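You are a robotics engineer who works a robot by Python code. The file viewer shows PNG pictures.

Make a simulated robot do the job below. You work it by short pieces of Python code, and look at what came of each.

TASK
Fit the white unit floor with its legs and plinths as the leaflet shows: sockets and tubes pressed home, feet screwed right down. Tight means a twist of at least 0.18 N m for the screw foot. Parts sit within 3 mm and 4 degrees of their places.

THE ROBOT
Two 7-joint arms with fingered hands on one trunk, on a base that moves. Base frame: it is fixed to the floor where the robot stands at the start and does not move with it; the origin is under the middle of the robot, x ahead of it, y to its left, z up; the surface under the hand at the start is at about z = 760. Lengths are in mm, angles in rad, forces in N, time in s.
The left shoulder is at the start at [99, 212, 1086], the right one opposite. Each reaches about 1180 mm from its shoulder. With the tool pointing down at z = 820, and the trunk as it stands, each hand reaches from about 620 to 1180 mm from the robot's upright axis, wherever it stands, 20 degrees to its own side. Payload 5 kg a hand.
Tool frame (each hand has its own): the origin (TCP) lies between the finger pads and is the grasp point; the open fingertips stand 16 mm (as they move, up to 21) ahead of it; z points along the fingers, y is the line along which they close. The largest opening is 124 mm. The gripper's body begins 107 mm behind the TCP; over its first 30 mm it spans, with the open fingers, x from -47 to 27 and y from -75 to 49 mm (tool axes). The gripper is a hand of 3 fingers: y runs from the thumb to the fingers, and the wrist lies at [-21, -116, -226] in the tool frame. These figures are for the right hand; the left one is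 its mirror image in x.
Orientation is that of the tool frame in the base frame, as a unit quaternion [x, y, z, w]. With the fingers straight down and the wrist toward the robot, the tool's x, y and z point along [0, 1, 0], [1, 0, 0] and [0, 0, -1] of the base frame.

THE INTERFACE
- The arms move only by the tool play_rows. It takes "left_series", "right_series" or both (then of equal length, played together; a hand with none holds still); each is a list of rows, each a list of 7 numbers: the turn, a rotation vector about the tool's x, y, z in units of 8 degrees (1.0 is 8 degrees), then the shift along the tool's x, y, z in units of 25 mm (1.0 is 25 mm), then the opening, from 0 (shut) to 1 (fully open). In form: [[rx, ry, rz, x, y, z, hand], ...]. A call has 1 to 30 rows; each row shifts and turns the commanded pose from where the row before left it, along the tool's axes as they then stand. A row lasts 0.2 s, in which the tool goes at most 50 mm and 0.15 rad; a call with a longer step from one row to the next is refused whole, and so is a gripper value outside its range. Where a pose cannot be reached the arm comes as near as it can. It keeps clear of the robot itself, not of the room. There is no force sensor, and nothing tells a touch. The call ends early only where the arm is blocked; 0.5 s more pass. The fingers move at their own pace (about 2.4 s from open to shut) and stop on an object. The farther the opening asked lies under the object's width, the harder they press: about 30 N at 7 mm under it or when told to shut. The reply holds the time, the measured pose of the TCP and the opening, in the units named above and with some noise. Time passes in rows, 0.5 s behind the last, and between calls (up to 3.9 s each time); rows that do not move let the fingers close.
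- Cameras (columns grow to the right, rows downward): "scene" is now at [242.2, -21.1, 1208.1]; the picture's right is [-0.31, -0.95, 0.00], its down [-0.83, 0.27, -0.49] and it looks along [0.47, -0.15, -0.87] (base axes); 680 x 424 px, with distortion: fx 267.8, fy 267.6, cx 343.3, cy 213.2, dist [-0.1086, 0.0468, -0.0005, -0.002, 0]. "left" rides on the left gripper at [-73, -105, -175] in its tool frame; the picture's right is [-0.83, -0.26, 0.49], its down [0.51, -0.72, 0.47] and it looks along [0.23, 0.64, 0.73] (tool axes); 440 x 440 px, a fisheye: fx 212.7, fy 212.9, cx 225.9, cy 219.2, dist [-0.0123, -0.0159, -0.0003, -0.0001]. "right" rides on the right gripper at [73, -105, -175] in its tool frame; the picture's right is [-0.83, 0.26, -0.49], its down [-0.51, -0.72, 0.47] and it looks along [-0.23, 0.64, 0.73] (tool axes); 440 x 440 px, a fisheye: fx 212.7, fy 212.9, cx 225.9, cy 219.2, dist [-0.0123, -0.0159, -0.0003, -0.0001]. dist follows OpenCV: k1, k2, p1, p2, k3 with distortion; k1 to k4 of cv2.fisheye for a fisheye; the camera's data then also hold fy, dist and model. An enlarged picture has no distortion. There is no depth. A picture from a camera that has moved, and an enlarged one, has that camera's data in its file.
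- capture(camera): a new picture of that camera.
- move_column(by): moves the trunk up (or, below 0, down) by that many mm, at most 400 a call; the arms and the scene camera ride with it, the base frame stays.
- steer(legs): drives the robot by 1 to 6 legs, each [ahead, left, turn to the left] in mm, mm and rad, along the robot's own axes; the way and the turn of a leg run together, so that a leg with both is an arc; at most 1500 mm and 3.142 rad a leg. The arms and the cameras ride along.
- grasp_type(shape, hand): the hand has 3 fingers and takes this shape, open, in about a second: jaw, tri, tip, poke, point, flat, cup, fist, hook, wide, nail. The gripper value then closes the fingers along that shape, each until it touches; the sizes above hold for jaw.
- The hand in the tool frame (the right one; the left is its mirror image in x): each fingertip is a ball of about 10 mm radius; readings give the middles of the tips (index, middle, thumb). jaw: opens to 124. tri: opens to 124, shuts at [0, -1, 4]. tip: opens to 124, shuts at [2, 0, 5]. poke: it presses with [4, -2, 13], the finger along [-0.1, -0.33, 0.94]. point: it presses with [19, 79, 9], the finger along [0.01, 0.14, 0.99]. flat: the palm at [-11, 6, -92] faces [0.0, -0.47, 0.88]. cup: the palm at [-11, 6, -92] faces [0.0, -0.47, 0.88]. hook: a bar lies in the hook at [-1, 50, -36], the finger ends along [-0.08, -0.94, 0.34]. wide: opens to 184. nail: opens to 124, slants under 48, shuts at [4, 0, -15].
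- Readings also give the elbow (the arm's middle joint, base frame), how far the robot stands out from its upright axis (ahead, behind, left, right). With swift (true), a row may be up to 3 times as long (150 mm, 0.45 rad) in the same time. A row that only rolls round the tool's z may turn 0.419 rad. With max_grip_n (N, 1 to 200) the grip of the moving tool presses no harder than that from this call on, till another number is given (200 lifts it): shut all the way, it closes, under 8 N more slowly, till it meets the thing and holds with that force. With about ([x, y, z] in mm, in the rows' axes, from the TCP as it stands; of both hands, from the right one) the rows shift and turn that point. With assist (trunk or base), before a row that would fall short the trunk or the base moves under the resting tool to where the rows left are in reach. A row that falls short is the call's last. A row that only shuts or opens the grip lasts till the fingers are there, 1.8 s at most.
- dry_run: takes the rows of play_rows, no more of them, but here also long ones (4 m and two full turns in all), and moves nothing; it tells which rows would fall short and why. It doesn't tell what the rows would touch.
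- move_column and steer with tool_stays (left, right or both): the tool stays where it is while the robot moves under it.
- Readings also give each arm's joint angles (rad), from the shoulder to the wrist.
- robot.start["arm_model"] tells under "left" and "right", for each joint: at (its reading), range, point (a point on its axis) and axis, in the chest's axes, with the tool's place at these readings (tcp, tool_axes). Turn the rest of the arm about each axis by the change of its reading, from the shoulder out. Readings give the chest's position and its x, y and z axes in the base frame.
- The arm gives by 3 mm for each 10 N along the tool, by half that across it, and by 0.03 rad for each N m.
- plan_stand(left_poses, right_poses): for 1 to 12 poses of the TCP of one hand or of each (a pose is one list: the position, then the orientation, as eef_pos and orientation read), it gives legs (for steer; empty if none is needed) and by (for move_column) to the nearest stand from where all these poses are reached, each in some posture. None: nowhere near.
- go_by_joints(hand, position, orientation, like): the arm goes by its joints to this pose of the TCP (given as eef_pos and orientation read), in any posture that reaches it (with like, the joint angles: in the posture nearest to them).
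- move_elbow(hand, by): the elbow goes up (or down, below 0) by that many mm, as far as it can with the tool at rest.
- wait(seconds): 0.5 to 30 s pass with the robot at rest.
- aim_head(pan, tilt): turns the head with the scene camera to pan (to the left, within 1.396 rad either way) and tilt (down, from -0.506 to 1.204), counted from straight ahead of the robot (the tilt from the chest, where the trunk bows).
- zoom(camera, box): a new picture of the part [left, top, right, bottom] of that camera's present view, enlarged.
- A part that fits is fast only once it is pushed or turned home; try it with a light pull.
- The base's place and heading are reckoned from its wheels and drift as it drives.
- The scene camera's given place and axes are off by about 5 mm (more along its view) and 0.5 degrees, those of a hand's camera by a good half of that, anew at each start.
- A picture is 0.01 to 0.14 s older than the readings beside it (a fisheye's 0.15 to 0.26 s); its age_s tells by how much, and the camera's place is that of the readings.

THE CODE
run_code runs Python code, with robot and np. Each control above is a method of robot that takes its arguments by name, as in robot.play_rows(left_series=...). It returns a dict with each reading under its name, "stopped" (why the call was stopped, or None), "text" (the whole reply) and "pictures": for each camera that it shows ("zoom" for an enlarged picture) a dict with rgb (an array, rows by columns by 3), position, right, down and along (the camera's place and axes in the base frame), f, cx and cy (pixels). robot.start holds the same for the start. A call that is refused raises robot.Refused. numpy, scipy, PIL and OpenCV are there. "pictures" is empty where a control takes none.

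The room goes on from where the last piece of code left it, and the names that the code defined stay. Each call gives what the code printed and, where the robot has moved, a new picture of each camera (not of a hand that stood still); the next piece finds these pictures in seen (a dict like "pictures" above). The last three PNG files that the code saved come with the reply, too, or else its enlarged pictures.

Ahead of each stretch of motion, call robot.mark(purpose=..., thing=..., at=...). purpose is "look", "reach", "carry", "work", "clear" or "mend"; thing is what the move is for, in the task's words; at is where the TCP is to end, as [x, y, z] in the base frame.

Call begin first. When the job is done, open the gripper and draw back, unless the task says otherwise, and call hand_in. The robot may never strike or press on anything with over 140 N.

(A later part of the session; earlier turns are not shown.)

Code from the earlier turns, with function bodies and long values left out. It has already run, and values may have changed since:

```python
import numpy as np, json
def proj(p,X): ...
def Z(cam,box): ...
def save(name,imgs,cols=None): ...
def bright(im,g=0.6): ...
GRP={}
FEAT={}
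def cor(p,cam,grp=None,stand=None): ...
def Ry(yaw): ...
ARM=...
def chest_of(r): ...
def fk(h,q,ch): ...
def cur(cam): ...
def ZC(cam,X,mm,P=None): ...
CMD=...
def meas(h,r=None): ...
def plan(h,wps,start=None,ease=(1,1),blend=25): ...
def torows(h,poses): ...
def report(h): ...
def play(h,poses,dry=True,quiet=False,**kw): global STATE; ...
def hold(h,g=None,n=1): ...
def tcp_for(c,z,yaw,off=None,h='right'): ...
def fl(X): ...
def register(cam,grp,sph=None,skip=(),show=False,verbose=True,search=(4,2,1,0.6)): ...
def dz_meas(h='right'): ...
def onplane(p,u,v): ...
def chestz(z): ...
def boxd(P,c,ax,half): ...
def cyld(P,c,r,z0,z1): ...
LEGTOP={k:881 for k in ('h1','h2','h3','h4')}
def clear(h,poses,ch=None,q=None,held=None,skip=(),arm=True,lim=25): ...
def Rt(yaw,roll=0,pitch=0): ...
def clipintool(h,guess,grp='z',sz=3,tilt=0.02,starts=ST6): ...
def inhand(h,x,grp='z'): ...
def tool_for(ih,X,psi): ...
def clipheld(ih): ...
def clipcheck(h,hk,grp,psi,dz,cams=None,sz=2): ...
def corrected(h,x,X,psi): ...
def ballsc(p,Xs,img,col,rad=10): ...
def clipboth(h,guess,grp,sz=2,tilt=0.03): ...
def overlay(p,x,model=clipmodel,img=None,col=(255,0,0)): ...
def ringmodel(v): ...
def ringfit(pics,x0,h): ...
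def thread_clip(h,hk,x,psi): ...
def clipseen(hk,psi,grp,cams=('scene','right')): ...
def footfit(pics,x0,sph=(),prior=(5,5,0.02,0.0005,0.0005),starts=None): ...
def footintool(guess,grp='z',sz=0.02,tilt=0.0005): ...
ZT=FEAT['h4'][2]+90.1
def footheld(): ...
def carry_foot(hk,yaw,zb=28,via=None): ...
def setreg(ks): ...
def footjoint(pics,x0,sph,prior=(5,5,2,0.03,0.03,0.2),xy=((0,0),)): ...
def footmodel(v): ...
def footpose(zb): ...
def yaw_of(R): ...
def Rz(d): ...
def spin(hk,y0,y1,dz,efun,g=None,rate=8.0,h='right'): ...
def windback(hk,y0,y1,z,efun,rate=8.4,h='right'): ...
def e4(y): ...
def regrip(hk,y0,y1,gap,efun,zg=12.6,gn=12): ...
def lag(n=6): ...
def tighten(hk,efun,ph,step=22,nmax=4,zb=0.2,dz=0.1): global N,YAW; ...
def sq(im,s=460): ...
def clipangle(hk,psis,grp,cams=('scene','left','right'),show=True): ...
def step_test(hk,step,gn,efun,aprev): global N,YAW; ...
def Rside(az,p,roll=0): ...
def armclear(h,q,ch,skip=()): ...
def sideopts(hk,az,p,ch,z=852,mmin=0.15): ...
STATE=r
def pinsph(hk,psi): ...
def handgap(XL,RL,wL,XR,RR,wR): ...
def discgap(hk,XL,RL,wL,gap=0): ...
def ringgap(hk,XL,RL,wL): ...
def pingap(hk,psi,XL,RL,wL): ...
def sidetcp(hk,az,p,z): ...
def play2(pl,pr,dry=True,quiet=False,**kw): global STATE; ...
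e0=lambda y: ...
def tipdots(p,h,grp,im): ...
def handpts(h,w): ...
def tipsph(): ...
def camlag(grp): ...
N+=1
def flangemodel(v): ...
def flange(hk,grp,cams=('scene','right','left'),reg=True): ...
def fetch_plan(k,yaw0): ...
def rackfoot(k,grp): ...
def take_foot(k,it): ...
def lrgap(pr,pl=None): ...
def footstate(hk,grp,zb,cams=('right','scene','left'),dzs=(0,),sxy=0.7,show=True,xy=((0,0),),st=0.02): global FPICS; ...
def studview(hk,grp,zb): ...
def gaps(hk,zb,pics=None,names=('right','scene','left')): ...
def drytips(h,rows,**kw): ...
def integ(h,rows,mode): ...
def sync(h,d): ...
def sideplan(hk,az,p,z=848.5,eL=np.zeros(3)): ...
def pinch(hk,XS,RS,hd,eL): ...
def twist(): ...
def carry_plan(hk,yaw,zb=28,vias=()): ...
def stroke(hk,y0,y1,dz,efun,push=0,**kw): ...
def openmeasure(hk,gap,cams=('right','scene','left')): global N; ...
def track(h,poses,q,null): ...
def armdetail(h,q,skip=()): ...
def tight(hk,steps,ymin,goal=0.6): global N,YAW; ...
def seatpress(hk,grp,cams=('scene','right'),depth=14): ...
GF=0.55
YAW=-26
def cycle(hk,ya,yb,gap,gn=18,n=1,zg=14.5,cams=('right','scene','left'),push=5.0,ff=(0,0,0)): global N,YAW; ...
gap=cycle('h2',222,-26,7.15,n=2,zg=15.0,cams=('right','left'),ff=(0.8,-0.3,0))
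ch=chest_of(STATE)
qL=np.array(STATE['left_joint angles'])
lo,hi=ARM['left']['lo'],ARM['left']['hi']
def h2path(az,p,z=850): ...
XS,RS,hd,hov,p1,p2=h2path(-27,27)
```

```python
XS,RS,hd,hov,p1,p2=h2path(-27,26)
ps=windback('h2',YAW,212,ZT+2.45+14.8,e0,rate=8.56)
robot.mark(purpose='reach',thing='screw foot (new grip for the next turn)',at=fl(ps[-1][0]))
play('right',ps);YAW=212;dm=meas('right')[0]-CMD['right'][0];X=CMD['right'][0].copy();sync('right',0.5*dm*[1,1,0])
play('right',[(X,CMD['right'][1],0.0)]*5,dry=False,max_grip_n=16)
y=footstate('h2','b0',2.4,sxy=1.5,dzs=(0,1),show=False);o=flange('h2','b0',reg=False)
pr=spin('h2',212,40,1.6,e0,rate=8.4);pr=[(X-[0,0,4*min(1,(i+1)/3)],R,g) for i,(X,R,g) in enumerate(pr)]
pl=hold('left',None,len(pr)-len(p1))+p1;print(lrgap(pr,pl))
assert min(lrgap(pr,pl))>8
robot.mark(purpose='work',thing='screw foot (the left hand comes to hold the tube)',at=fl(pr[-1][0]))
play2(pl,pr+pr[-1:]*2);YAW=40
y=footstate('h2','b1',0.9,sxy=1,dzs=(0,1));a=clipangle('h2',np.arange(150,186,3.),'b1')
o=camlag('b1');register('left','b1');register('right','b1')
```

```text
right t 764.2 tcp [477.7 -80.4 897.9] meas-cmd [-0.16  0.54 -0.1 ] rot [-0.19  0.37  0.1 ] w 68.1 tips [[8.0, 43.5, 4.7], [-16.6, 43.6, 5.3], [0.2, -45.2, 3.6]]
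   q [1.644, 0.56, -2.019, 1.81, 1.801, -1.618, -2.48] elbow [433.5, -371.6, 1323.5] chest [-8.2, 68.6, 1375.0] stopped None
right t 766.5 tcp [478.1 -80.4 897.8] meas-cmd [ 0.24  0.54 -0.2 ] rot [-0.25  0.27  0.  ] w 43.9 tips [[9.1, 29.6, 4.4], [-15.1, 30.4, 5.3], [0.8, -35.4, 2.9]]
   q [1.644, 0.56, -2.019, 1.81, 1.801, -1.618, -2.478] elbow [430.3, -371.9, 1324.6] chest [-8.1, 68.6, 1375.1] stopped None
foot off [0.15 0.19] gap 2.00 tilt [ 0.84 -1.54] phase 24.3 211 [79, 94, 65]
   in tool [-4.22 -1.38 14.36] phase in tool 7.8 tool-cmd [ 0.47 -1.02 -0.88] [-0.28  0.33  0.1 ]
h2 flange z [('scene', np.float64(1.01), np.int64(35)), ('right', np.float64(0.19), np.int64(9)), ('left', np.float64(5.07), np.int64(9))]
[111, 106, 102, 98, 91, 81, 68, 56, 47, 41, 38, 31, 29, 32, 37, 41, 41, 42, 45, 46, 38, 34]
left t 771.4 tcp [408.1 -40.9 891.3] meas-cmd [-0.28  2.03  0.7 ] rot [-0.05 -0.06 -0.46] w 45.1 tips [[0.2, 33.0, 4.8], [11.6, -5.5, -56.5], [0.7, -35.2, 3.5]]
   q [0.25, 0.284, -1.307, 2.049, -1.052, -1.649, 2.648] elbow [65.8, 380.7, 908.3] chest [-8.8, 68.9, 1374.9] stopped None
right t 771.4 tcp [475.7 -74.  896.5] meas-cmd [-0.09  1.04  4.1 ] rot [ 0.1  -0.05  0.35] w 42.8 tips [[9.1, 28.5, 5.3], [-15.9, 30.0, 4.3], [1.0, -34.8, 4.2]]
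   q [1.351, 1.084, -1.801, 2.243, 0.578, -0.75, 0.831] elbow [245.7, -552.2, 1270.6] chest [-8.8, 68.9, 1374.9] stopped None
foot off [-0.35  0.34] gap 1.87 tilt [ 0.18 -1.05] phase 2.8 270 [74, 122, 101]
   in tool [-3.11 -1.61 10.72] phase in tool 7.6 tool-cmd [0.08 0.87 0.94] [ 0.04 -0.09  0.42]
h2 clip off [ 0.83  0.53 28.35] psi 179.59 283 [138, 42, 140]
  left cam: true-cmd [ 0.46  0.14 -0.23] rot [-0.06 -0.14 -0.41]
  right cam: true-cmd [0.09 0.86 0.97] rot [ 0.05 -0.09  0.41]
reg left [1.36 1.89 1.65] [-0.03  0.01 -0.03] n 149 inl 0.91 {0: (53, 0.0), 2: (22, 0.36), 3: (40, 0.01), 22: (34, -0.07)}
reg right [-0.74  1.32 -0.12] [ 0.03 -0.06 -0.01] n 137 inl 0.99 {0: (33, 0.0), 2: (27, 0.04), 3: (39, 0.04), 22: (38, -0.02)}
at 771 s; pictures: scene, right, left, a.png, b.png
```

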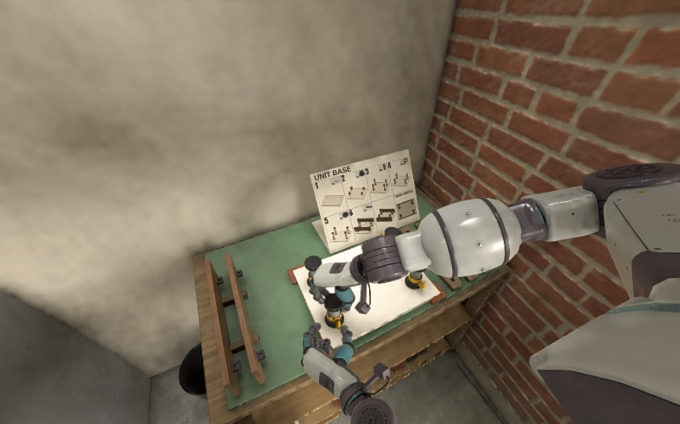

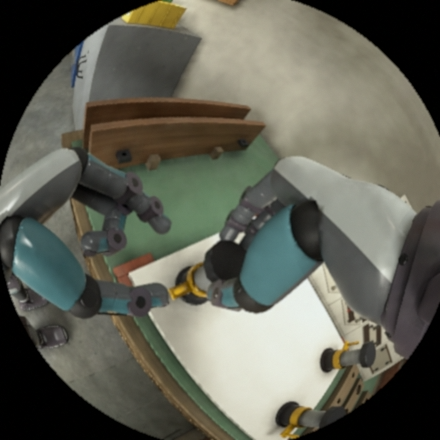

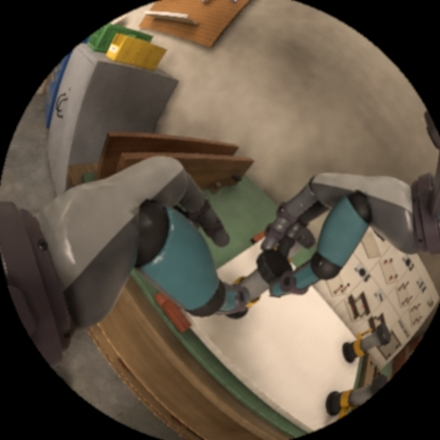

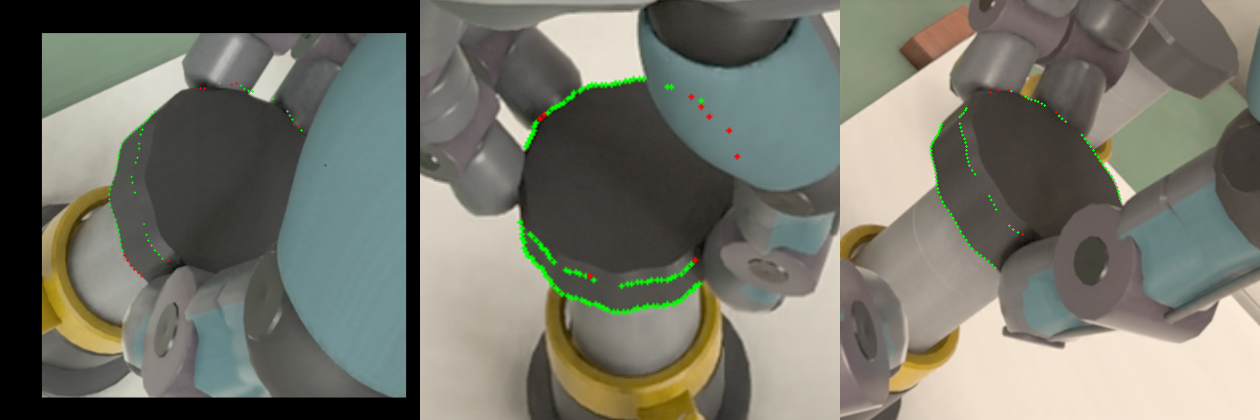

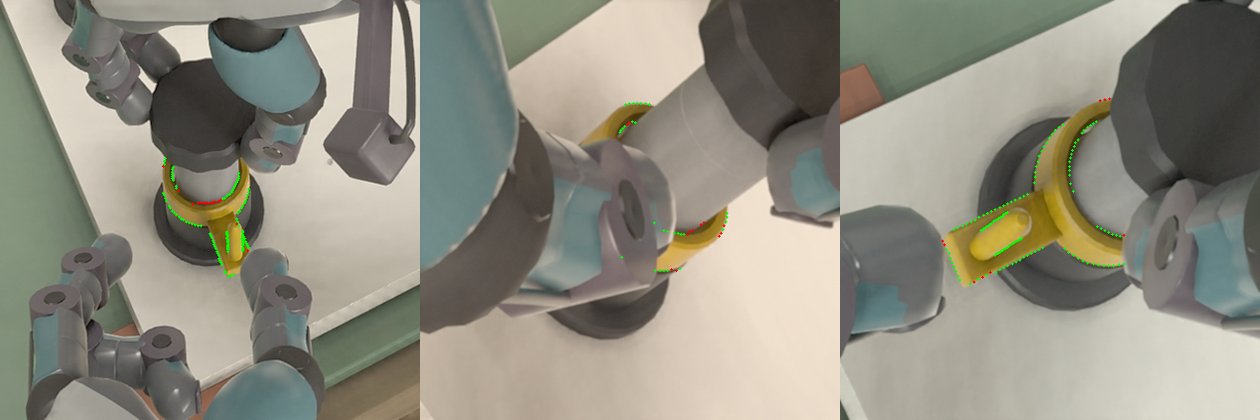

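```python
LFREE,RFREE=twist();RFREE=0.1;print(LFREE,RFREE)
eL=np.array([0.2,0.9,0.3]);pl=[(X-eL,R,g) for X,R,g in p2]
print(lrgap([CMD['right']],pl),[round(pingap('h2',179.6,X+eL,R,46),1) for X,R,g in pl])
keep=spin('h2',40,-36,0,e0,rate=8);print(robot.dry_run(right_series=torows('right',keep))['text'][:200])
robot.mark(purpose='reach',thing='tube (the left hand holds it while the foot is tightened)',at=fl(pl[-1][0]))
play('left',pl,quiet=True,max_grip_n=200);play('left',hold('left',0.0,5),dry=False)
ok=tight('h2',[28,12,12,10,10],-33,goal=0.62);print(ok)
ims=[]
for cam in ('scene','right','left'):
    GRP[cam,'b2']=np.zeros(6);p=cor(ZC(cam,np.r_[FEAT['h2'][:2],865.],130),cam,'b2');ims.append(sq(np.ascontiguousarray(bright(p['rgb'])),460))
save('a.png',ims,3)
```

```text
-0.4623025396350558 0.1
[30, 23, 18, 12, 9, 8, 7, 8, 10, 10] [np.float64(36.4), np.float64(27.0), np.float64(18.4), np.float64(11.8), np.float64(8.7), np.float64(9.0), np.float64(7.9), np.float64(8.9), np.float64(11.1), np.float64(11.7)]
every row is in reach
right fingertips at the last pose, as now bent (base frame): [[509.0, -85.0, 887.0], [495.0, -106.0, 888.0], [453.0, -54.0, 888.0]]
left t 776.1 tcp [472.8 -75.6 851.6] meas-cmd [0.56 0.88 0.37] rot [-0.12 -0.08 -0.33] w 24.2 tips [[-2.6, 22.7, 4.9], [12.3, -3.8, -69.9], [-0.1, -21.3, 3.2]]
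   q [0.314, 0.201, -1.255, 1.854, -0.99, -1.557, 2.704] elbow [101.0, 342.6, 901.5] chest [-8.4, 68.9, 1374.7] stopped None
start twist [-0.33  0.35]
yaw 12 twists [-0.49  0.5 ] left off [0.56 0.68 0.37] right off [0.31 2.59 1.46] [-2.6, 22.7, 4.9] [-0.1, -21.3, 3.2] 42.1
yaw 0 twists [-0.67  0.49] left off [0.56 0.48 0.37] right off [0.17 1.31 2.57] [-2.6, 22.7, 4.9] [0.2, -20.9, 2.9] 42.0
yaw -12 twists [-0.89  1.13] left off [-0.24 -1.12  0.87] right off [2.37 3.07 1.78] [-2.6, 22.7, 4.9] [0.6, -20.5, 4.0] 41.7
yaw -22 twists [-1.27  0.81] left off [-0.64 -0.92  2.37] right off [1.51 3.57 2.77] [-3.8, 23.3, 6.0] [1.7, -22.2, 3.1] 41.5
True
at 781 s; pictures: scene, right, left, a.png
```

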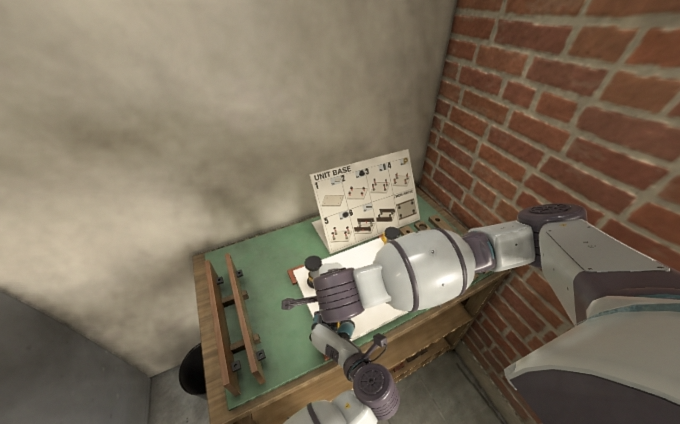

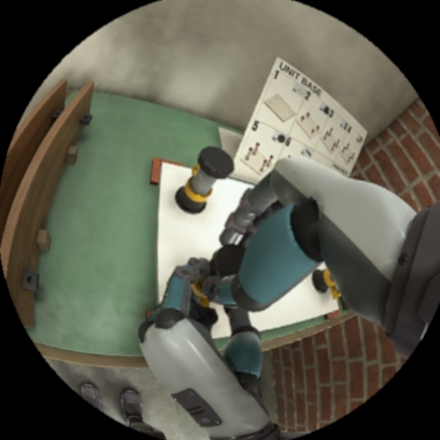

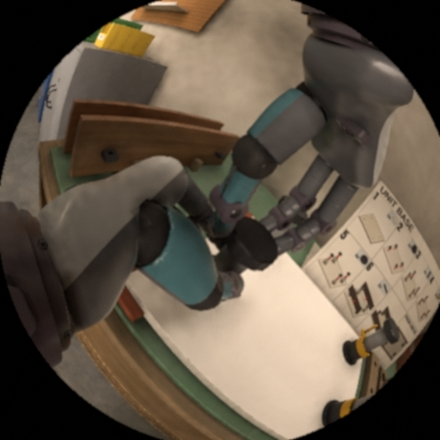

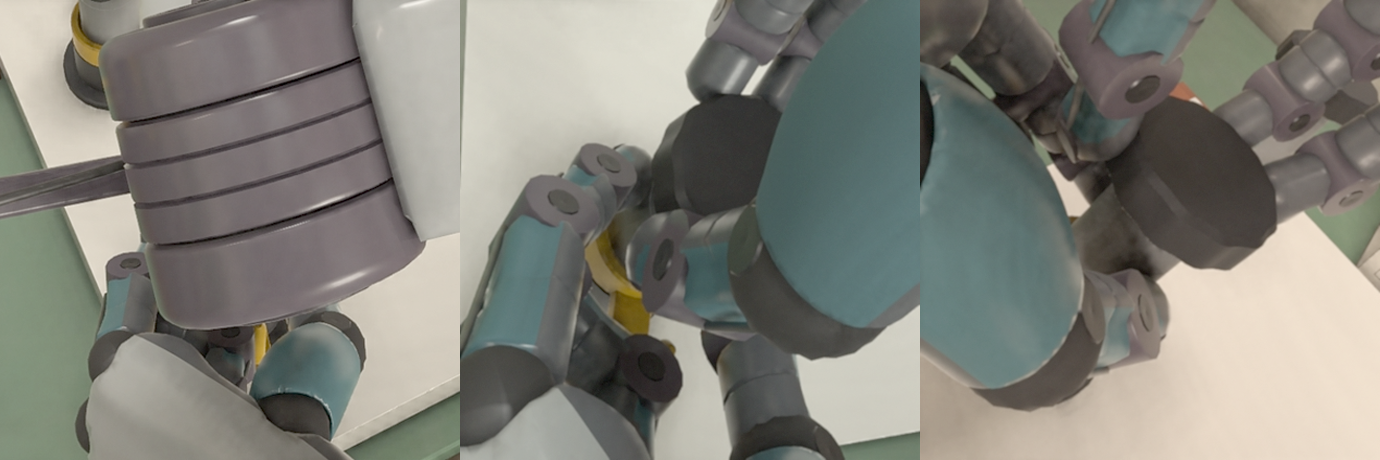

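```python
LEGTOP['h2']=895;ch=chest_of(STATE);X0=CMD['left'][0].copy();t0=twist();zt=RS[:,2]
PARK=np.array([575,345,985.])
robot.mark(purpose='clear',thing='tube',at=fl(PARK))
play2(hold('left',0.38,1),hold('right',GF,1),dry=False,max_grip_n=200);print('twists before, after',np.round(t0,2),np.round(twist(),2))
pr=plan('right',[(np.r_[CMD['right'][0][:2],895.8],None,None,2)])
pl1=hold('left',None,1)+plan('left',[(X0-30*zt+[0,0,2],None,0.38,10),(X0-85*zt+[0,0,8],None,None,20),(np.array([430,90,975.]),Rside(-70,40),None,34),(PARK,Ry(-85.5),0.3,36)],blend=25)
print(len(pl1),lrgap(pr,pl1));qs=track('left',pl1,np.array(STATE['left_joint angles']),0);print([armdetail('left',q,('h2',)) for q in qs[::3]],qs[-1],fk('left',qs[-1],ch)[2][3],'margin',min(np.minimum(x-lo,hi-x).min() for x in qs));clear('left',pl1,arm=False,lim=50)
print([round(pingap('h2',170,X,R,47),1) for X,R,g in pl1[:9]])
ims=[]
for cam in ('scene','right','left'):
    GRP[cam,'b2']=np.zeros(6);p=cor(ZC(cam,np.r_[FEAT['h2'][:2],850.]+[-20,0,0],130),cam,'b2');ims.append(sq(np.ascontiguousarray(bright(p['rgb'])),460))
save('a.png',ims,3)
```

```text
left t 782.4 tcp [473.2 -75.9 851.7] meas-cmd [0.96 0.58 0.47] rot [-0.08 -0.15 -0.45] w 48.4 tips [[-0.8, 33.2, 5.1], [12.7, -5.8, -56.9], [0.1, -34.6, 2.5]]
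   q [0.323, 0.204, -1.262, 1.855, -0.984, -1.564, 2.707] elbow [104.7, 342.1, 905.9] chest [-8.1, 66.7, 1376.1] stopped None
right t 782.4 tcp [479.  -75.2 891.4] meas-cmd [ 0.01  0.27 -0.43] rot [ 0.    0.   -0.02] w 66.2 tips [[7.4, 44.2, 5.3], [-16.9, 43.8, 4.9], [-0.3, -44.7, 4.0]]
   q [1.098, 0.862, -1.569, 2.293, 0.326, -1.665, 1.838] elbow [284.8, -484.1, 1176.2] chest [-8.1, 66.7, 1376.1] stopped None
twists before, after [-1.27  0.81] [-0.45 -0.02]
31 [9, 11, 11, 13, 18, 17, 17, 17, 18, 25, 41, 54, 61, 63, 73, 86, 101, 117, 134, 151, 166, 176, 185, 195, 204, 213, 223, 233, 243, 253, 258]
[{}, {}, {}, {}, {}, {}, {}, {}, {}, {}, {}] [ 1.73  1.13 -1.92  1.81  2.1  -0.85 -1.13] [ 243.9   698.45 1360.69] margin 0.04146404437119111
clear {'h2': (-4.3, 0, 'hand', 0)} margin 9.00 ikerr 0.0 q end [ 0.32  0.2  -1.26  1.85 -0.98 -1.56  2.71] elbow [102.39 341.9  906.26]
[np.float64(9.6), np.float64(11.5), np.float64(15.5), np.float64(15.3), np.float64(15.7), np.float64(23.3), np.float64(36.7), np.float64(50.0), np.float64(64.9)]
at 782 s; pictures: scene, right, left, a.png
```

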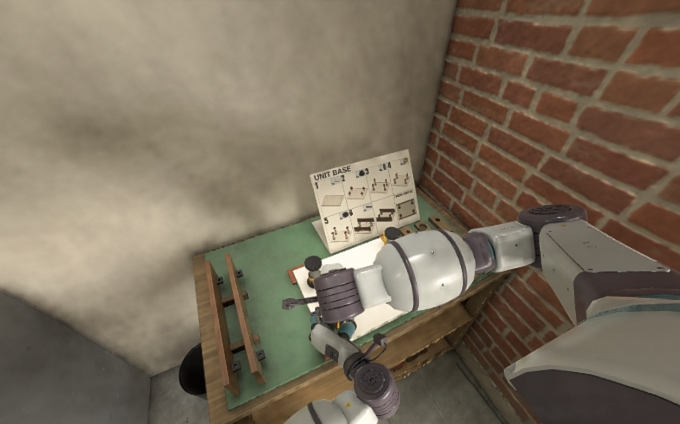

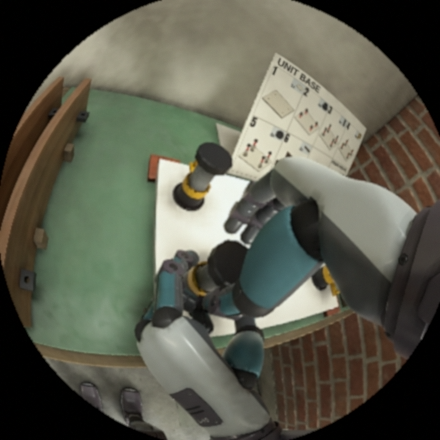

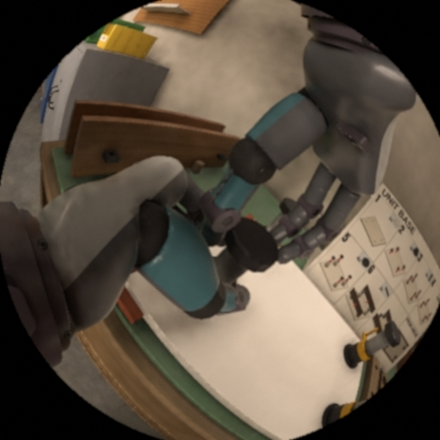

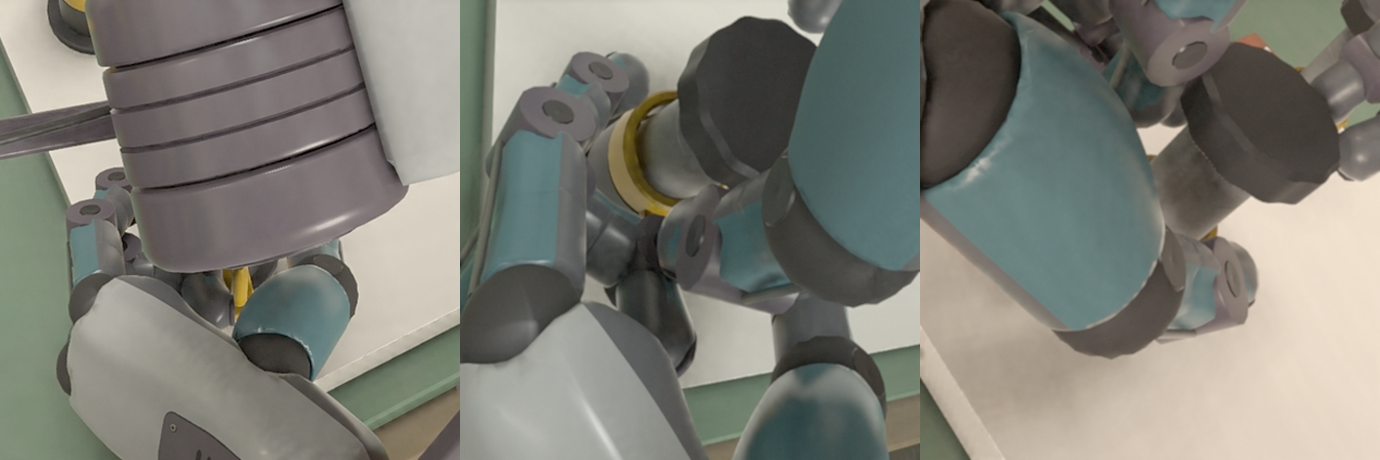

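```python
pl1=hold('left',None,1)+plan('left',[(X0-30*zt+[0,0,2],None,0.38,10),(X0-80*zt+[0,0,8],None,None,20),(np.array([480,90,970.]),Rside(-70,40),None,34),(PARK,Ry(-85.5),0.3,36)],blend=25)
qs=track('left',pl1,np.array(STATE['left_joint angles']),0);print(len(pl1),min(lrgap(pr,pl1)),[armdetail('left',q,('h2',)) for q in qs[::3]],qs[-1],'margin',min(np.minimum(x-lo,hi-x).min() for x in qs));clear('left',pl1,arm=False,lim=50)
assert min(lrgap(pr,pl1))>5
play2(pl1,pr)
r=robot.grasp_type(shape='jaw',hand='left');STATE=r;LSHAPE='jaw';CMD['left'][2]=1.0;report('left')
y=footstate('h2','b3',0.5,sxy=2,st=0.04,dzs=(0,1),xy=((0,0),(-2,-1),(1,1)),cams=('right','left'));a=clipangle('h2',np.arange(155,186,3.),'b3');o=flange('h2','b3',reg=False)
```

```text
30 7 [{}, {}, {}, {}, {}, {}, {}, {}, {}, {}] [ 2.18  0.95 -2.57  1.81 -0.58  0.62  1.7 ] margin 0.0
clear {'h2': (-4.3, 0, 'hand', 0)} margin 9.00 ikerr 0.0 q end [ 0.32  0.2  -1.26  1.85 -0.98 -1.56  2.71] elbow [102.39 341.9  906.26]
left t 789.0 tcp [576.7 346.  984. ] meas-cmd [ 1.7  1.  -1. ] rot [-0.22 -0.24 -0.49] w 35.3 tips [[-1.1, 28.6, 5.1], [13.0, -4.1, -57.6], [0.4, -29.5, 4.2]]
   q [1.607, 1.148, -1.768, 1.805, 2.047, -0.902, -1.11] elbow [235.7, 699.0, 1339.2] chest [-7.7, 66.6, 1375.8] stopped None
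right t 789.0 tcp [479.5 -73.2 895.8] meas-cmd [0.51 2.27 0.  ] rot [ 0.    0.   -0.02] w 66.5 tips [[7.4, 44.2, 5.3], [-16.9, 43.8, 4.9], [-0.3, -44.7, 4.0]]
   q [1.119, 0.862, -1.581, 2.299, 0.339, -1.669, 1.845] elbow [290.4, -485.8, 1175.7] chest [-7.7, 66.6, 1375.8] stopped None
left t 789.9 tcp [576.3 345.7 983.8] meas-cmd [ 1.3  0.7 -1.2] rot [-0.11 -0.12 -0.37] w 113.1 tips [[-6.9, 66.1, 5.8], [15.1, 64.5, 5.3], [-0.3, -71.4, 1.2]]
   q [1.609, 1.148, -1.77, 1.805, 2.046, -0.902, -1.107] elbow [235.7, 699.0, 1339.2] chest [-7.7, 66.6, 1375.8] stopped None
foot off [-1.13 -2.94] gap 1.69 tilt [ 0.37 -0.61] phase 19.4 229 [109, 161]
   in tool [-7.02 -1.94 11.99] phase in tool 18.7 tool-cmd [ 1.31  0.39 -1.35] [ 0.08 -0.09  0.18]
h2 clip off [ 0.22 -0.86 28.87] psi 172.32 285 [77, 148, 116]
h2 flange z [('scene', np.float64(1.72), np.int64(27)), ('right', np.float64(2.51), np.int64(39)), ('left', np.float64(1.49), np.int64(50))]
at 796 s; pictures: scene, right, left, a.png, b.png
```

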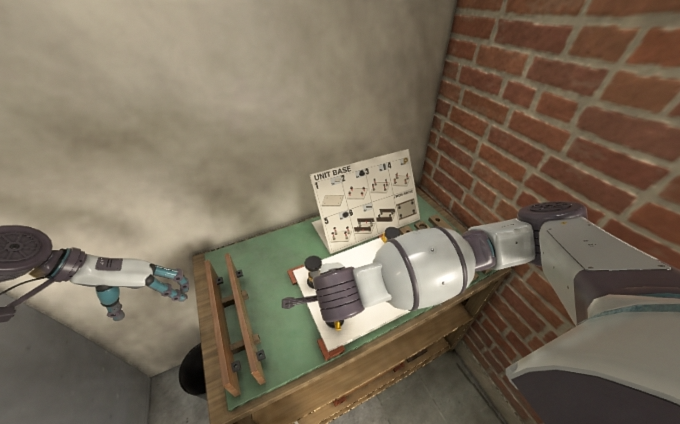

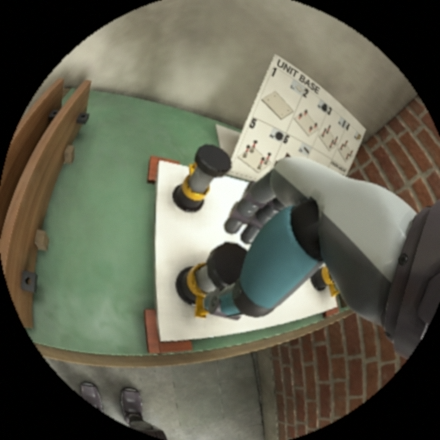

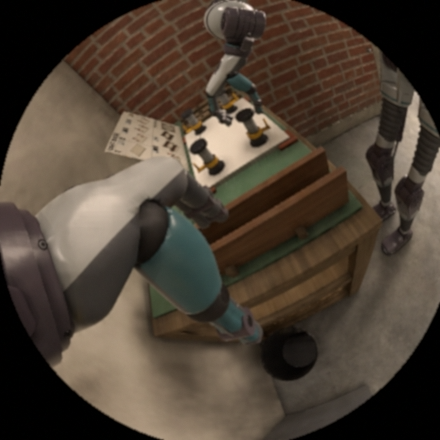

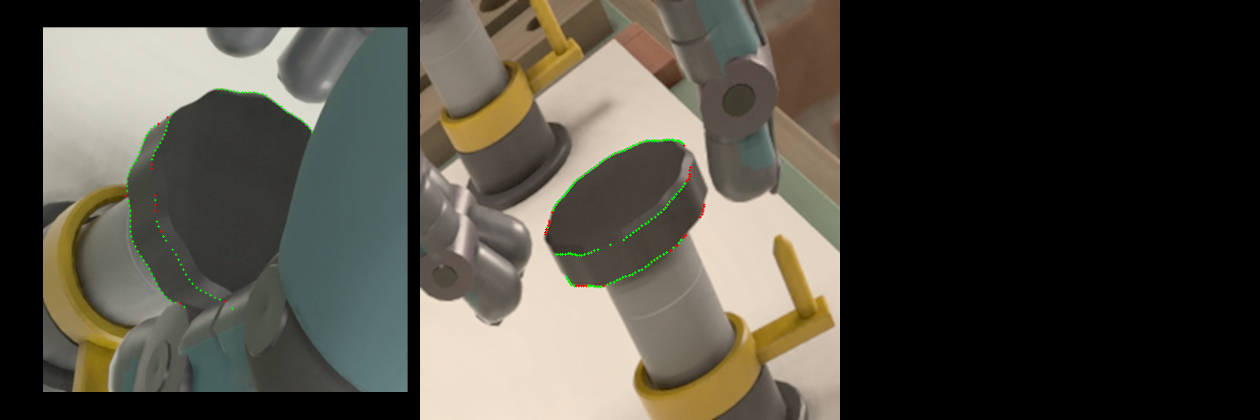

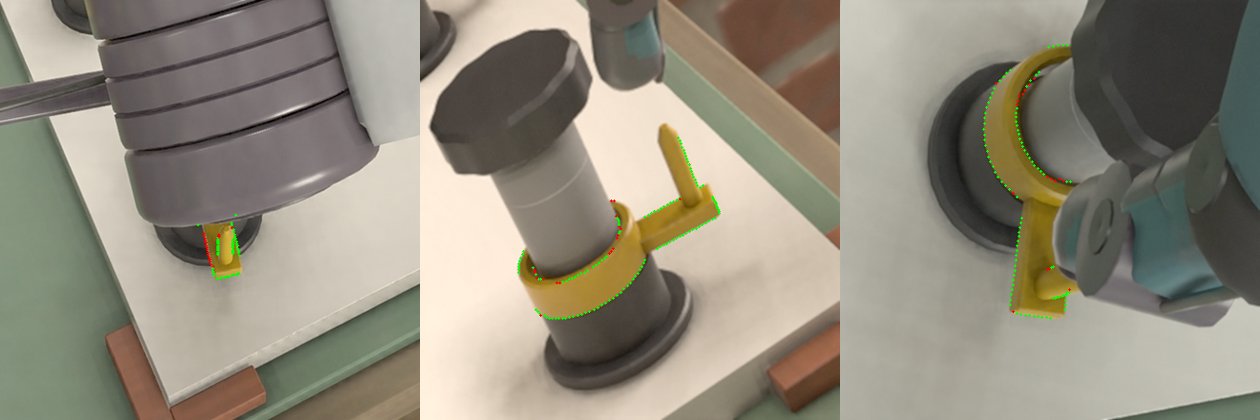

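```python
R=CMD['right'][1];X=CMD['right'][0]+R@np.array([-4.0,-1.0,0])+[0,0,2.0]
robot.mark(purpose='mend',thing='socket (set upright and pressed home again through its foot)',at=fl(tcp_for(FEAT['h2'],895,YAW)))
play('right',plan('right',[(X,None,None,2.5)]),dry=False,quiet=True);play('right',hold('right',0.0,5),dry=False,max_grip_n=200)
X=X+[1.1,2.9,0];ZH=X[2]-1.7
ps=plan('right',[(X-[0,0,3],None,None,1.5),(X-[0,0,15.5],None,None,4)],blend=0.1)
play('right',ps+ps[-1:]*2)
y=footstate('h2','b4',0.2,sxy=2,st=0.03,dzs=(0,1),xy=((0,0),(-1,-1),(1,1)),cams=('right','left'));o=flange('h2','b4');a=clipangle('h2',np.arange(163,186,3.),'b4')
```

```text
right t 799.9 tcp [479.1 -79.3 897.2] meas-cmd [ 2.54 -0.5  -0.6 ] rot [ 0.16 -0.03  0.24] w 39.9 tips [[8.6, 29.2, 4.9], [-14.7, 29.1, 3.3], [-0.1, -35.3, 3.1]]
   q [1.119, 0.873, -1.58, 2.306, 0.34, -1.665, 1.841] elbow [285.3, -489.0, 1179.8] chest [-8.6, 66.6, 1374.7] stopped None
right t 802.1 tcp [479.2 -75.3 894.7] meas-cmd [ 1.54  0.6  12.4 ] rot [ 0.29 -0.22  0.14] w 41.5 tips [[7.5, 28.0, 5.6], [-15.9, 28.3, 4.1], [-0.1, -35.3, 3.1]]
   q [1.108, 0.862, -1.574, 2.293, 0.333, -1.663, 1.841] elbow [287.6, -486.5, 1178.7] chest [-11.0, 67.4, 1376.3] stopped None
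foot off [0.24 0.48] gap 0.81 tilt [-1.45  0.09] phase 19.4 208 [87, 145]
   in tool [-3.65 -2.09 12.41] phase in tool 18.8 tool-cmd [ 2.85  1.05 11.7 ] [ 0.15 -0.24  0.17]
h2 flange z [('scene', np.float64(0.63), np.int64(40)), ('right', np.float64(0.89), np.int64(44)), ('left', np.float64(-0.04), np.int64(49))]
h2 clip off [ 0.71  0.44 28.09] psi 171.81 262 [85, 133, 149]
at 808 s; pictures: scene, right, a.png, b.png
```

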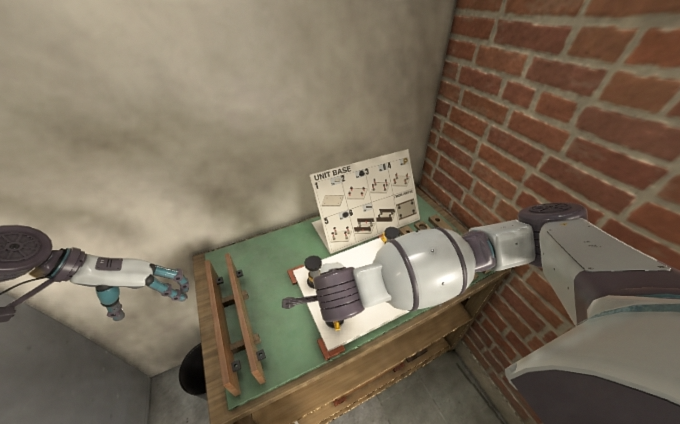

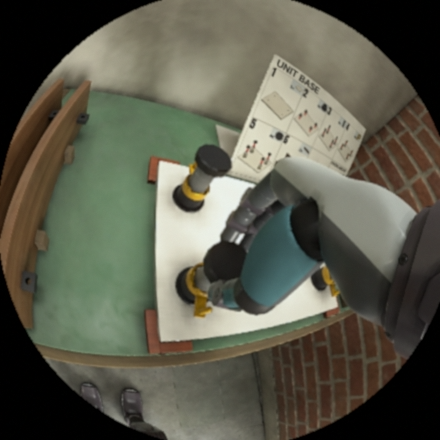

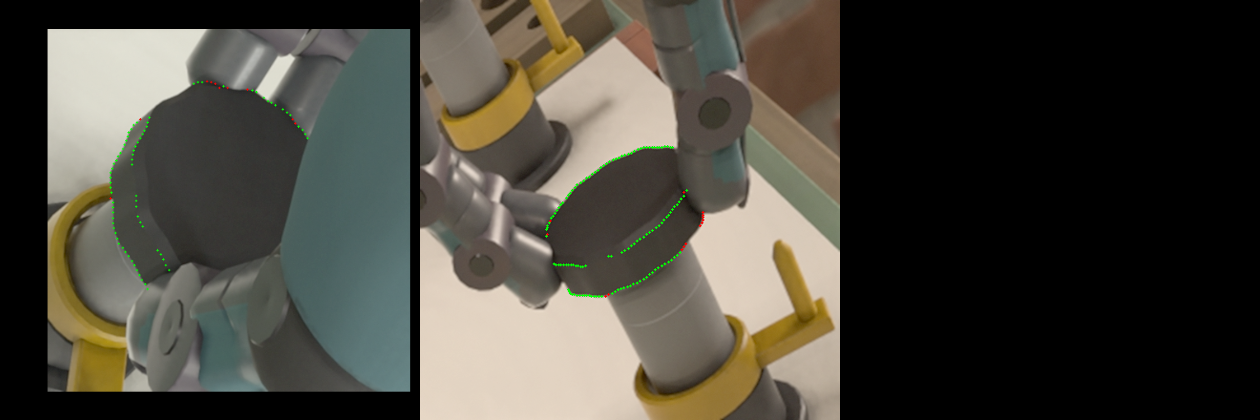

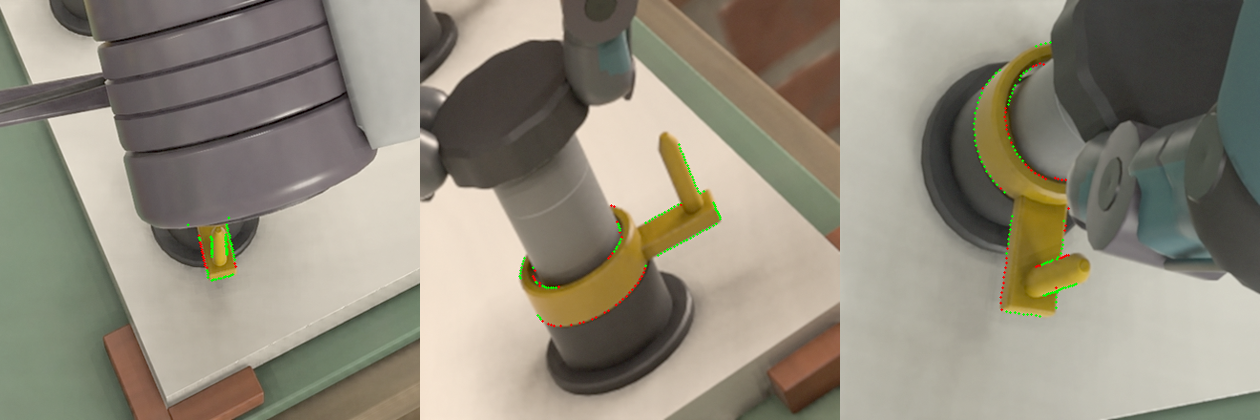

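```python
ps=plan('right',[(np.r_[CMD['right'][0][:2],894.6],None,None,5)]);keep=list(CMD['right']);CMD['right']=list(ps[-1]);ps+=spin('h2',YAW,YAW+12.4,0,e0,rate=4);CMD['right']=keep
robot.mark(purpose='work',thing='leg (turned till its clip points outward)',at=fl(ps[-1][0]))
play('right',ps+ps[-1:]*2);YAW+=12.4
y=footstate('h2','b5',0.3,sxy=1,cams=('right','left'),show=False);a=clipangle('h2',np.arange(175,190,3.),'b5',show=False)
print('foot %.1f clip %.1f'%((np.degrees(y[5])-19.4)%30,a-171.9))
seatpress('h2','b6',cams=('right','left'))
a=clipangle('h2',np.arange(178,192,3.),'b6b')
```

```text
right t 810.2 tcp [479.3 -75.5 895.1] meas-cmd [2.08 0.32 0.5 ] rot [-0.32  0.03 -0.38] w 39.1 tips [[8.2, 28.9, 5.1], [-15.9, 28.3, 4.1], [1.2, -35.8, 4.2]]
   q [1.141, 0.92, -1.614, 2.316, 0.316, -1.504, 1.676] elbow [276.1, -502.4, 1196.6] chest [-9.3, 66.6, 1375.5] stopped None
foot off [-0.42  0.8 ] gap 1.73 tilt [-0.77 -0.12] phase 29.6 204 [87, 145]
   in tool [-2.59 -1.94 13.58] phase in tool 20.6 tool-cmd [1.73 1.03 1.45] [-0.47 -0.07 -0.19]
h2 clip off [ 0.61  1.36 28.44] psi 184.26 290 [101, 149, 117]
foot 10.2 clip 12.4
right t 814.5 tcp [479.  -74.7 894.3] meas-cmd [ 1.78  1.12 13.2 ] rot [ 0.13 -0.34  0.03] w 40.2 tips [[9.2, 27.4, 5.2], [-15.9, 28.3, 4.1], [0.5, -35.3, 3.4]]
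   q [1.134, 0.922, -1.611, 2.309, 0.309, -1.489, 1.672] elbow [271.5, -504.4, 1195.4] chest [-11.7, 65.9, 1375.6] stopped None
h2 flange z [('right', np.float64(0.4), np.int64(42)), ('left', np.float64(0.06), np.int64(49))]
foot off [-1.24  1.12] gap 2.86 tilt [-1.46  0.26] phase 0.4 187 [81, 139]
   in tool [-2.53 -3.1   9.98] phase in tool 20.2 tool-cmd [ 1.98  1.01 12.52] [ 0.01 -0.41  0.19]
right t 819.4 tcp [477.1 -75.8 896.9] meas-cmd [-0.12  0.02 -0.4 ] rot [-0.26 -0.22  0.11] w 40.6 tips [[8.7, 29.3, 4.8], [-16.1, 27.9, 6.0], [2.5, -35.0, 4.5]]
   q [1.148, 0.925, -1.623, 2.321, 0.312, -1.496, 1.679] elbow [273.8, -503.0, 1196.7] chest [-7.6, 66.5, 1374.0] stopped None
h2 flange z [('right', np.float64(1.96), np.int64(39)), ('left', np.float64(0.64), np.int64(49))]
foot off [-0.77 -1.06] gap 1.13 tilt [-0.83 -0.4 ] phase 0.9 171 [86, 135]
   in tool [-2.9  -1.47 14.33] phase in tool 19.8 tool-cmd [ 0.94 -0.51 -1.08] [-0.1  -0.11  0.27]
h2 clip off [ 0.26 -0.02 28.07] psi 184.04 303 [117, 152, 136]
at 823 s; pictures: scene, right, a.png, b.png
```

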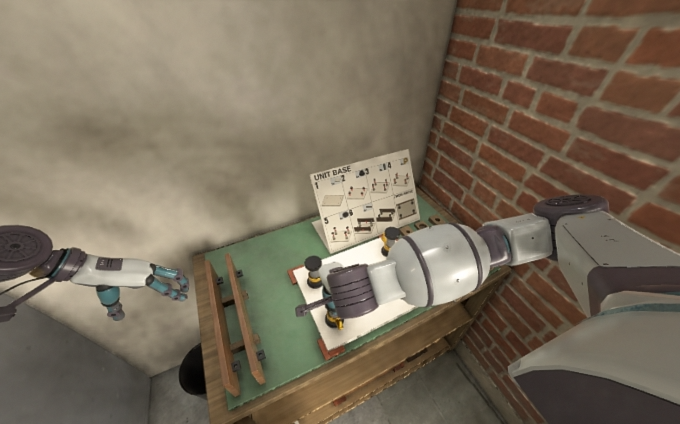

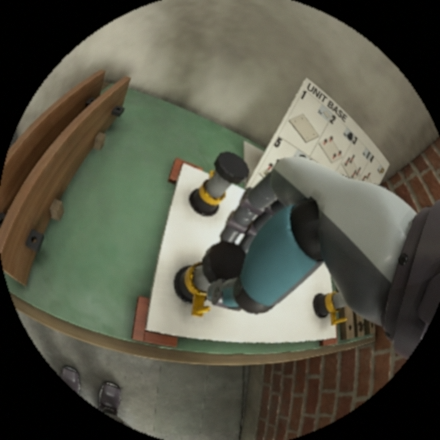

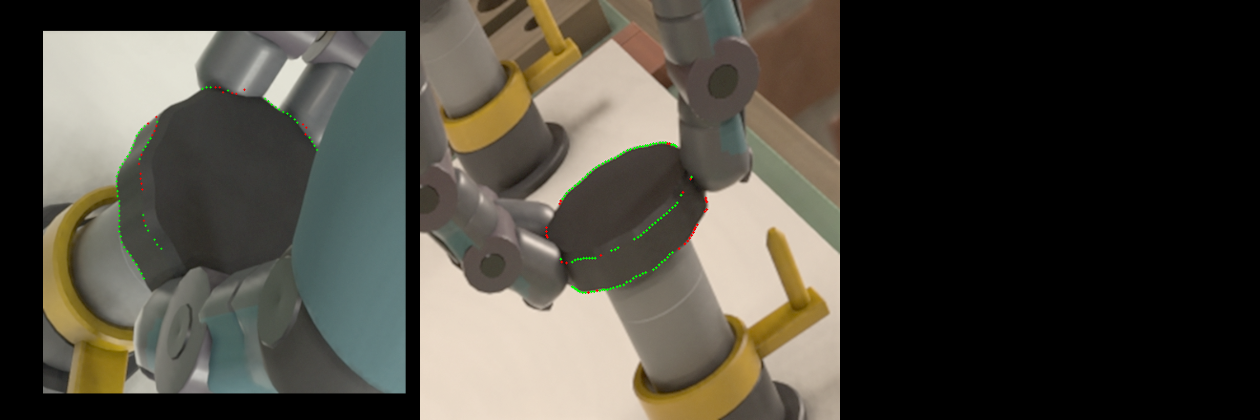

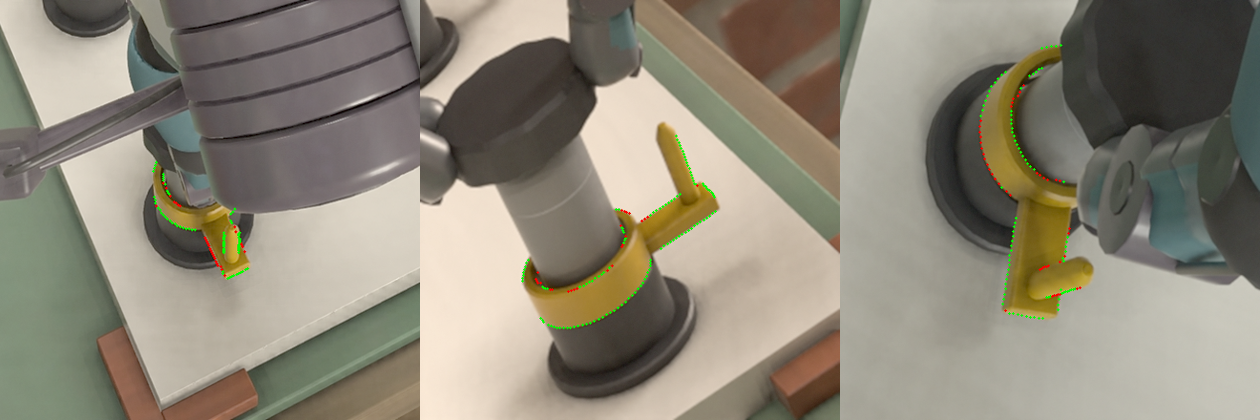

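```python
X=CMD['right'][0]+[0.3,0.6,0]
ps=plan('right',[(np.r_[X[:2],882.0],None,None,4)]);ps=ps+ps[-1:]+plan('right',[(np.r_[X[:2],893.6],None,None,5)],start=ps[-1])
robot.mark(purpose='work',thing='socket (pressed home through its foot)',at=fl(ps[-1][0]))
play('right',ps)
robot.mark(purpose='clear',thing='screw foot',at=fl(CMD['right'][0]+[0,0,30]))
play('right',hold('right',GF,1),dry=False)
y=footstate('h2','b7',0.3,sxy=1,cams=('right','left'));o=flange('h2','b7');a=clipangle('h2',np.arange(178,192,3.),'b7')
for hk in ('h1','h3','h4'): flange(hk,'b7',cams=('left',),reg=False)
```

```text
right t 825.4 tcp [477.8 -74.  896.5] meas-cmd [0.28 1.22 2.9 ] rot [-0.18 -0.15 -0.06] w 40.7 tips [[8.7, 29.3, 4.8], [-15.6, 29.3, 3.3], [-0.3, -35.0, 3.0]]
   q [1.14, 0.922, -1.614, 2.318, 0.312, -1.499, 1.674] elbow [271.3, -504.3, 1194.5] chest [-8.1, 66.4, 1373.8] stopped None
right t 827.7 tcp [478.  -75.7 890.7] meas-cmd [ 0.48 -0.48 -2.9 ] rot [-0.16  0.01  0.19] w 68.5 tips [[9.2, 43.6, 5.1], [-16.4, 44.2, 5.2], [0.3, -45.4, 3.4]]
   q [1.136, 0.922, -1.616, 2.314, 0.309, -1.494, 1.676] elbow [274.7, -501.5, 1193.6] chest [-8.5, 65.4, 1375.2] stopped None
foot off [0.38 0.3 ] gap 1.07 tilt [-1.44 -0.42] phase 1.9 219 [120, 139]
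   in tool [-2.89  0.22 11.4 ] phase in tool 18.7 tool-cmd [ 0.15  0.52 -0.38] [-0.12  0.    0.22]
h2 flange z [('scene', np.float64(0.52), np.int64(33)), ('right', np.float64(0.9), np.int64(43)), ('left', np.float64(-0.05), np.int64(50))]
h2 clip off [ 0.62  1.65 28.19] psi 185.56 270 [91, 151, 102]
h1 flange z [('left', np.float64(-0.25), np.int64(49))]
h3 flange z [('left', np.float64(-0.12), np.int64(48))]
h4 flange z [('left', np.float64(0.04), np.int64(49))]
at 834 s; pictures: scene, right, a.png, b.png
```

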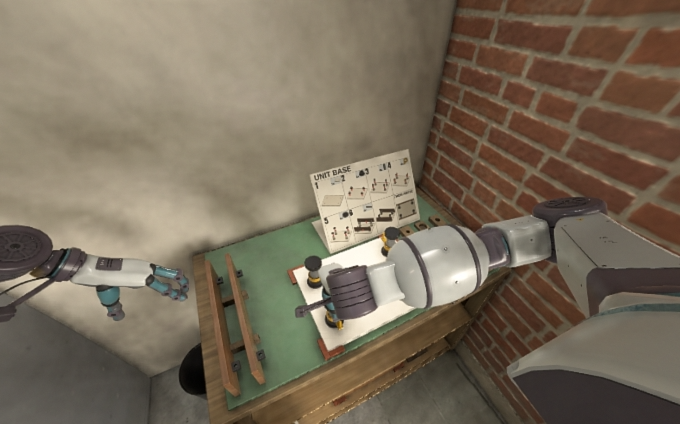

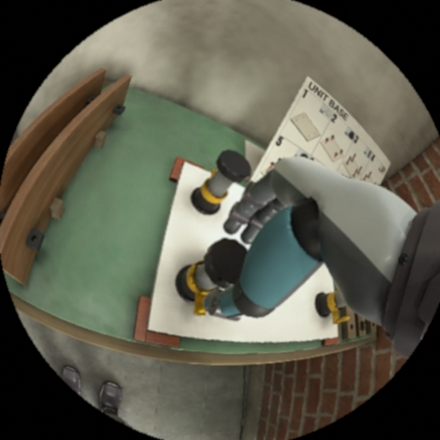

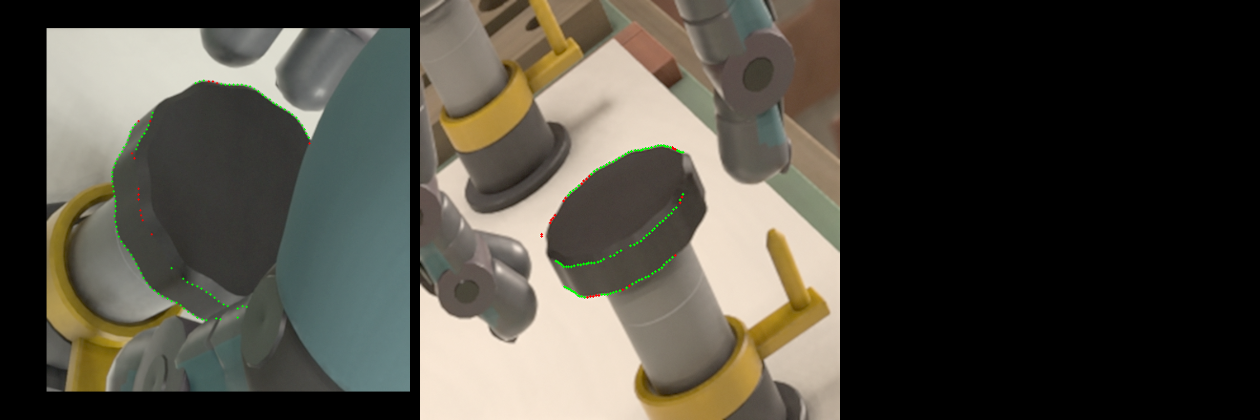

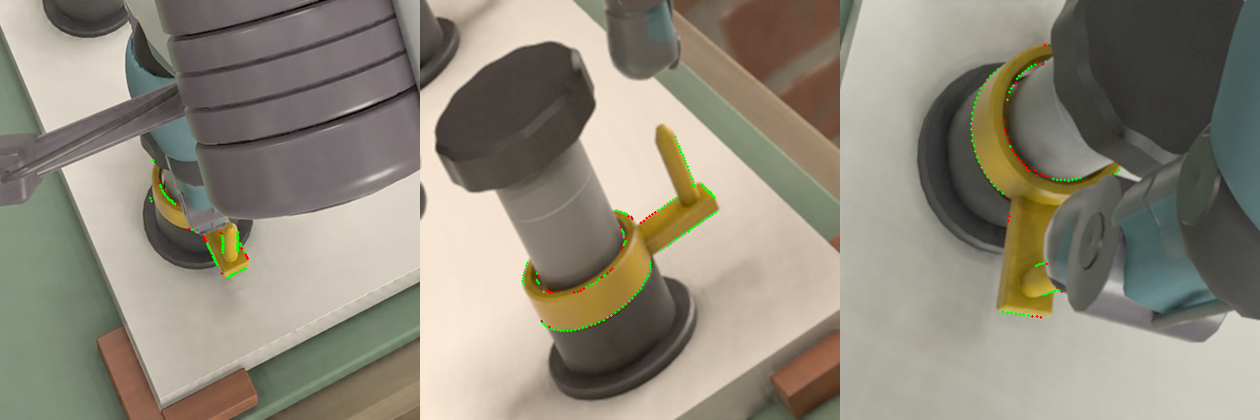

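```python
for cam in ('scene','right','left'): register(cam,'p0')
EA=[np.array([439,141,825.]),np.array([728,163,825.])];EB=[np.array([434,206,825.]),np.array([721,228,825.])]
ims=[]
for X in EA+EB:
    p=cor(ZC('scene',X,50),'scene','p0');ims.append(sq(np.ascontiguousarray(bright(p['rgb'])),345))
for X in EA+EB:
    p=cor(cur('right'),'right','p0');u,v=proj(p,X);u=min(max(u,24),416);p=cor(Z('right',[u-22,v-22,u+22,v+22]),'right','p0');ims.append(sq(np.ascontiguousarray(bright(p['rgb'])),345))
save('a.png',ims,4)
p=cor(Z('scene',[170,240,300,410]),'scene','p0');save('b.png',[bright(p['rgb'])],1)
```

```text
reg scene [-0.08 -0.1   0.83] [-0.02 -0.04 -0.04] n 217 inl 0.97 {0: (76, -0.01), 1: (4, -0.01), 2: (68, -0.0), 3: (69, 0.01)}
reg right [-0.94  0.22 -0.12] [ 0.03 -0.07  0.02] n 97 inl 1.00 {0: (20, 0.04), 1: (3, -0.06), 22: (74, 0.04)}
reg left [ 1.06 -1.08  1.12] [0.03 0.02 0.03] n 245 inl 1.00 {0: (67, 0.0), 1: (33, -0.01), 2: (81, 0.01), 3: (64, -0.01)}
at 838 s; pictures: a.png, b.png
```

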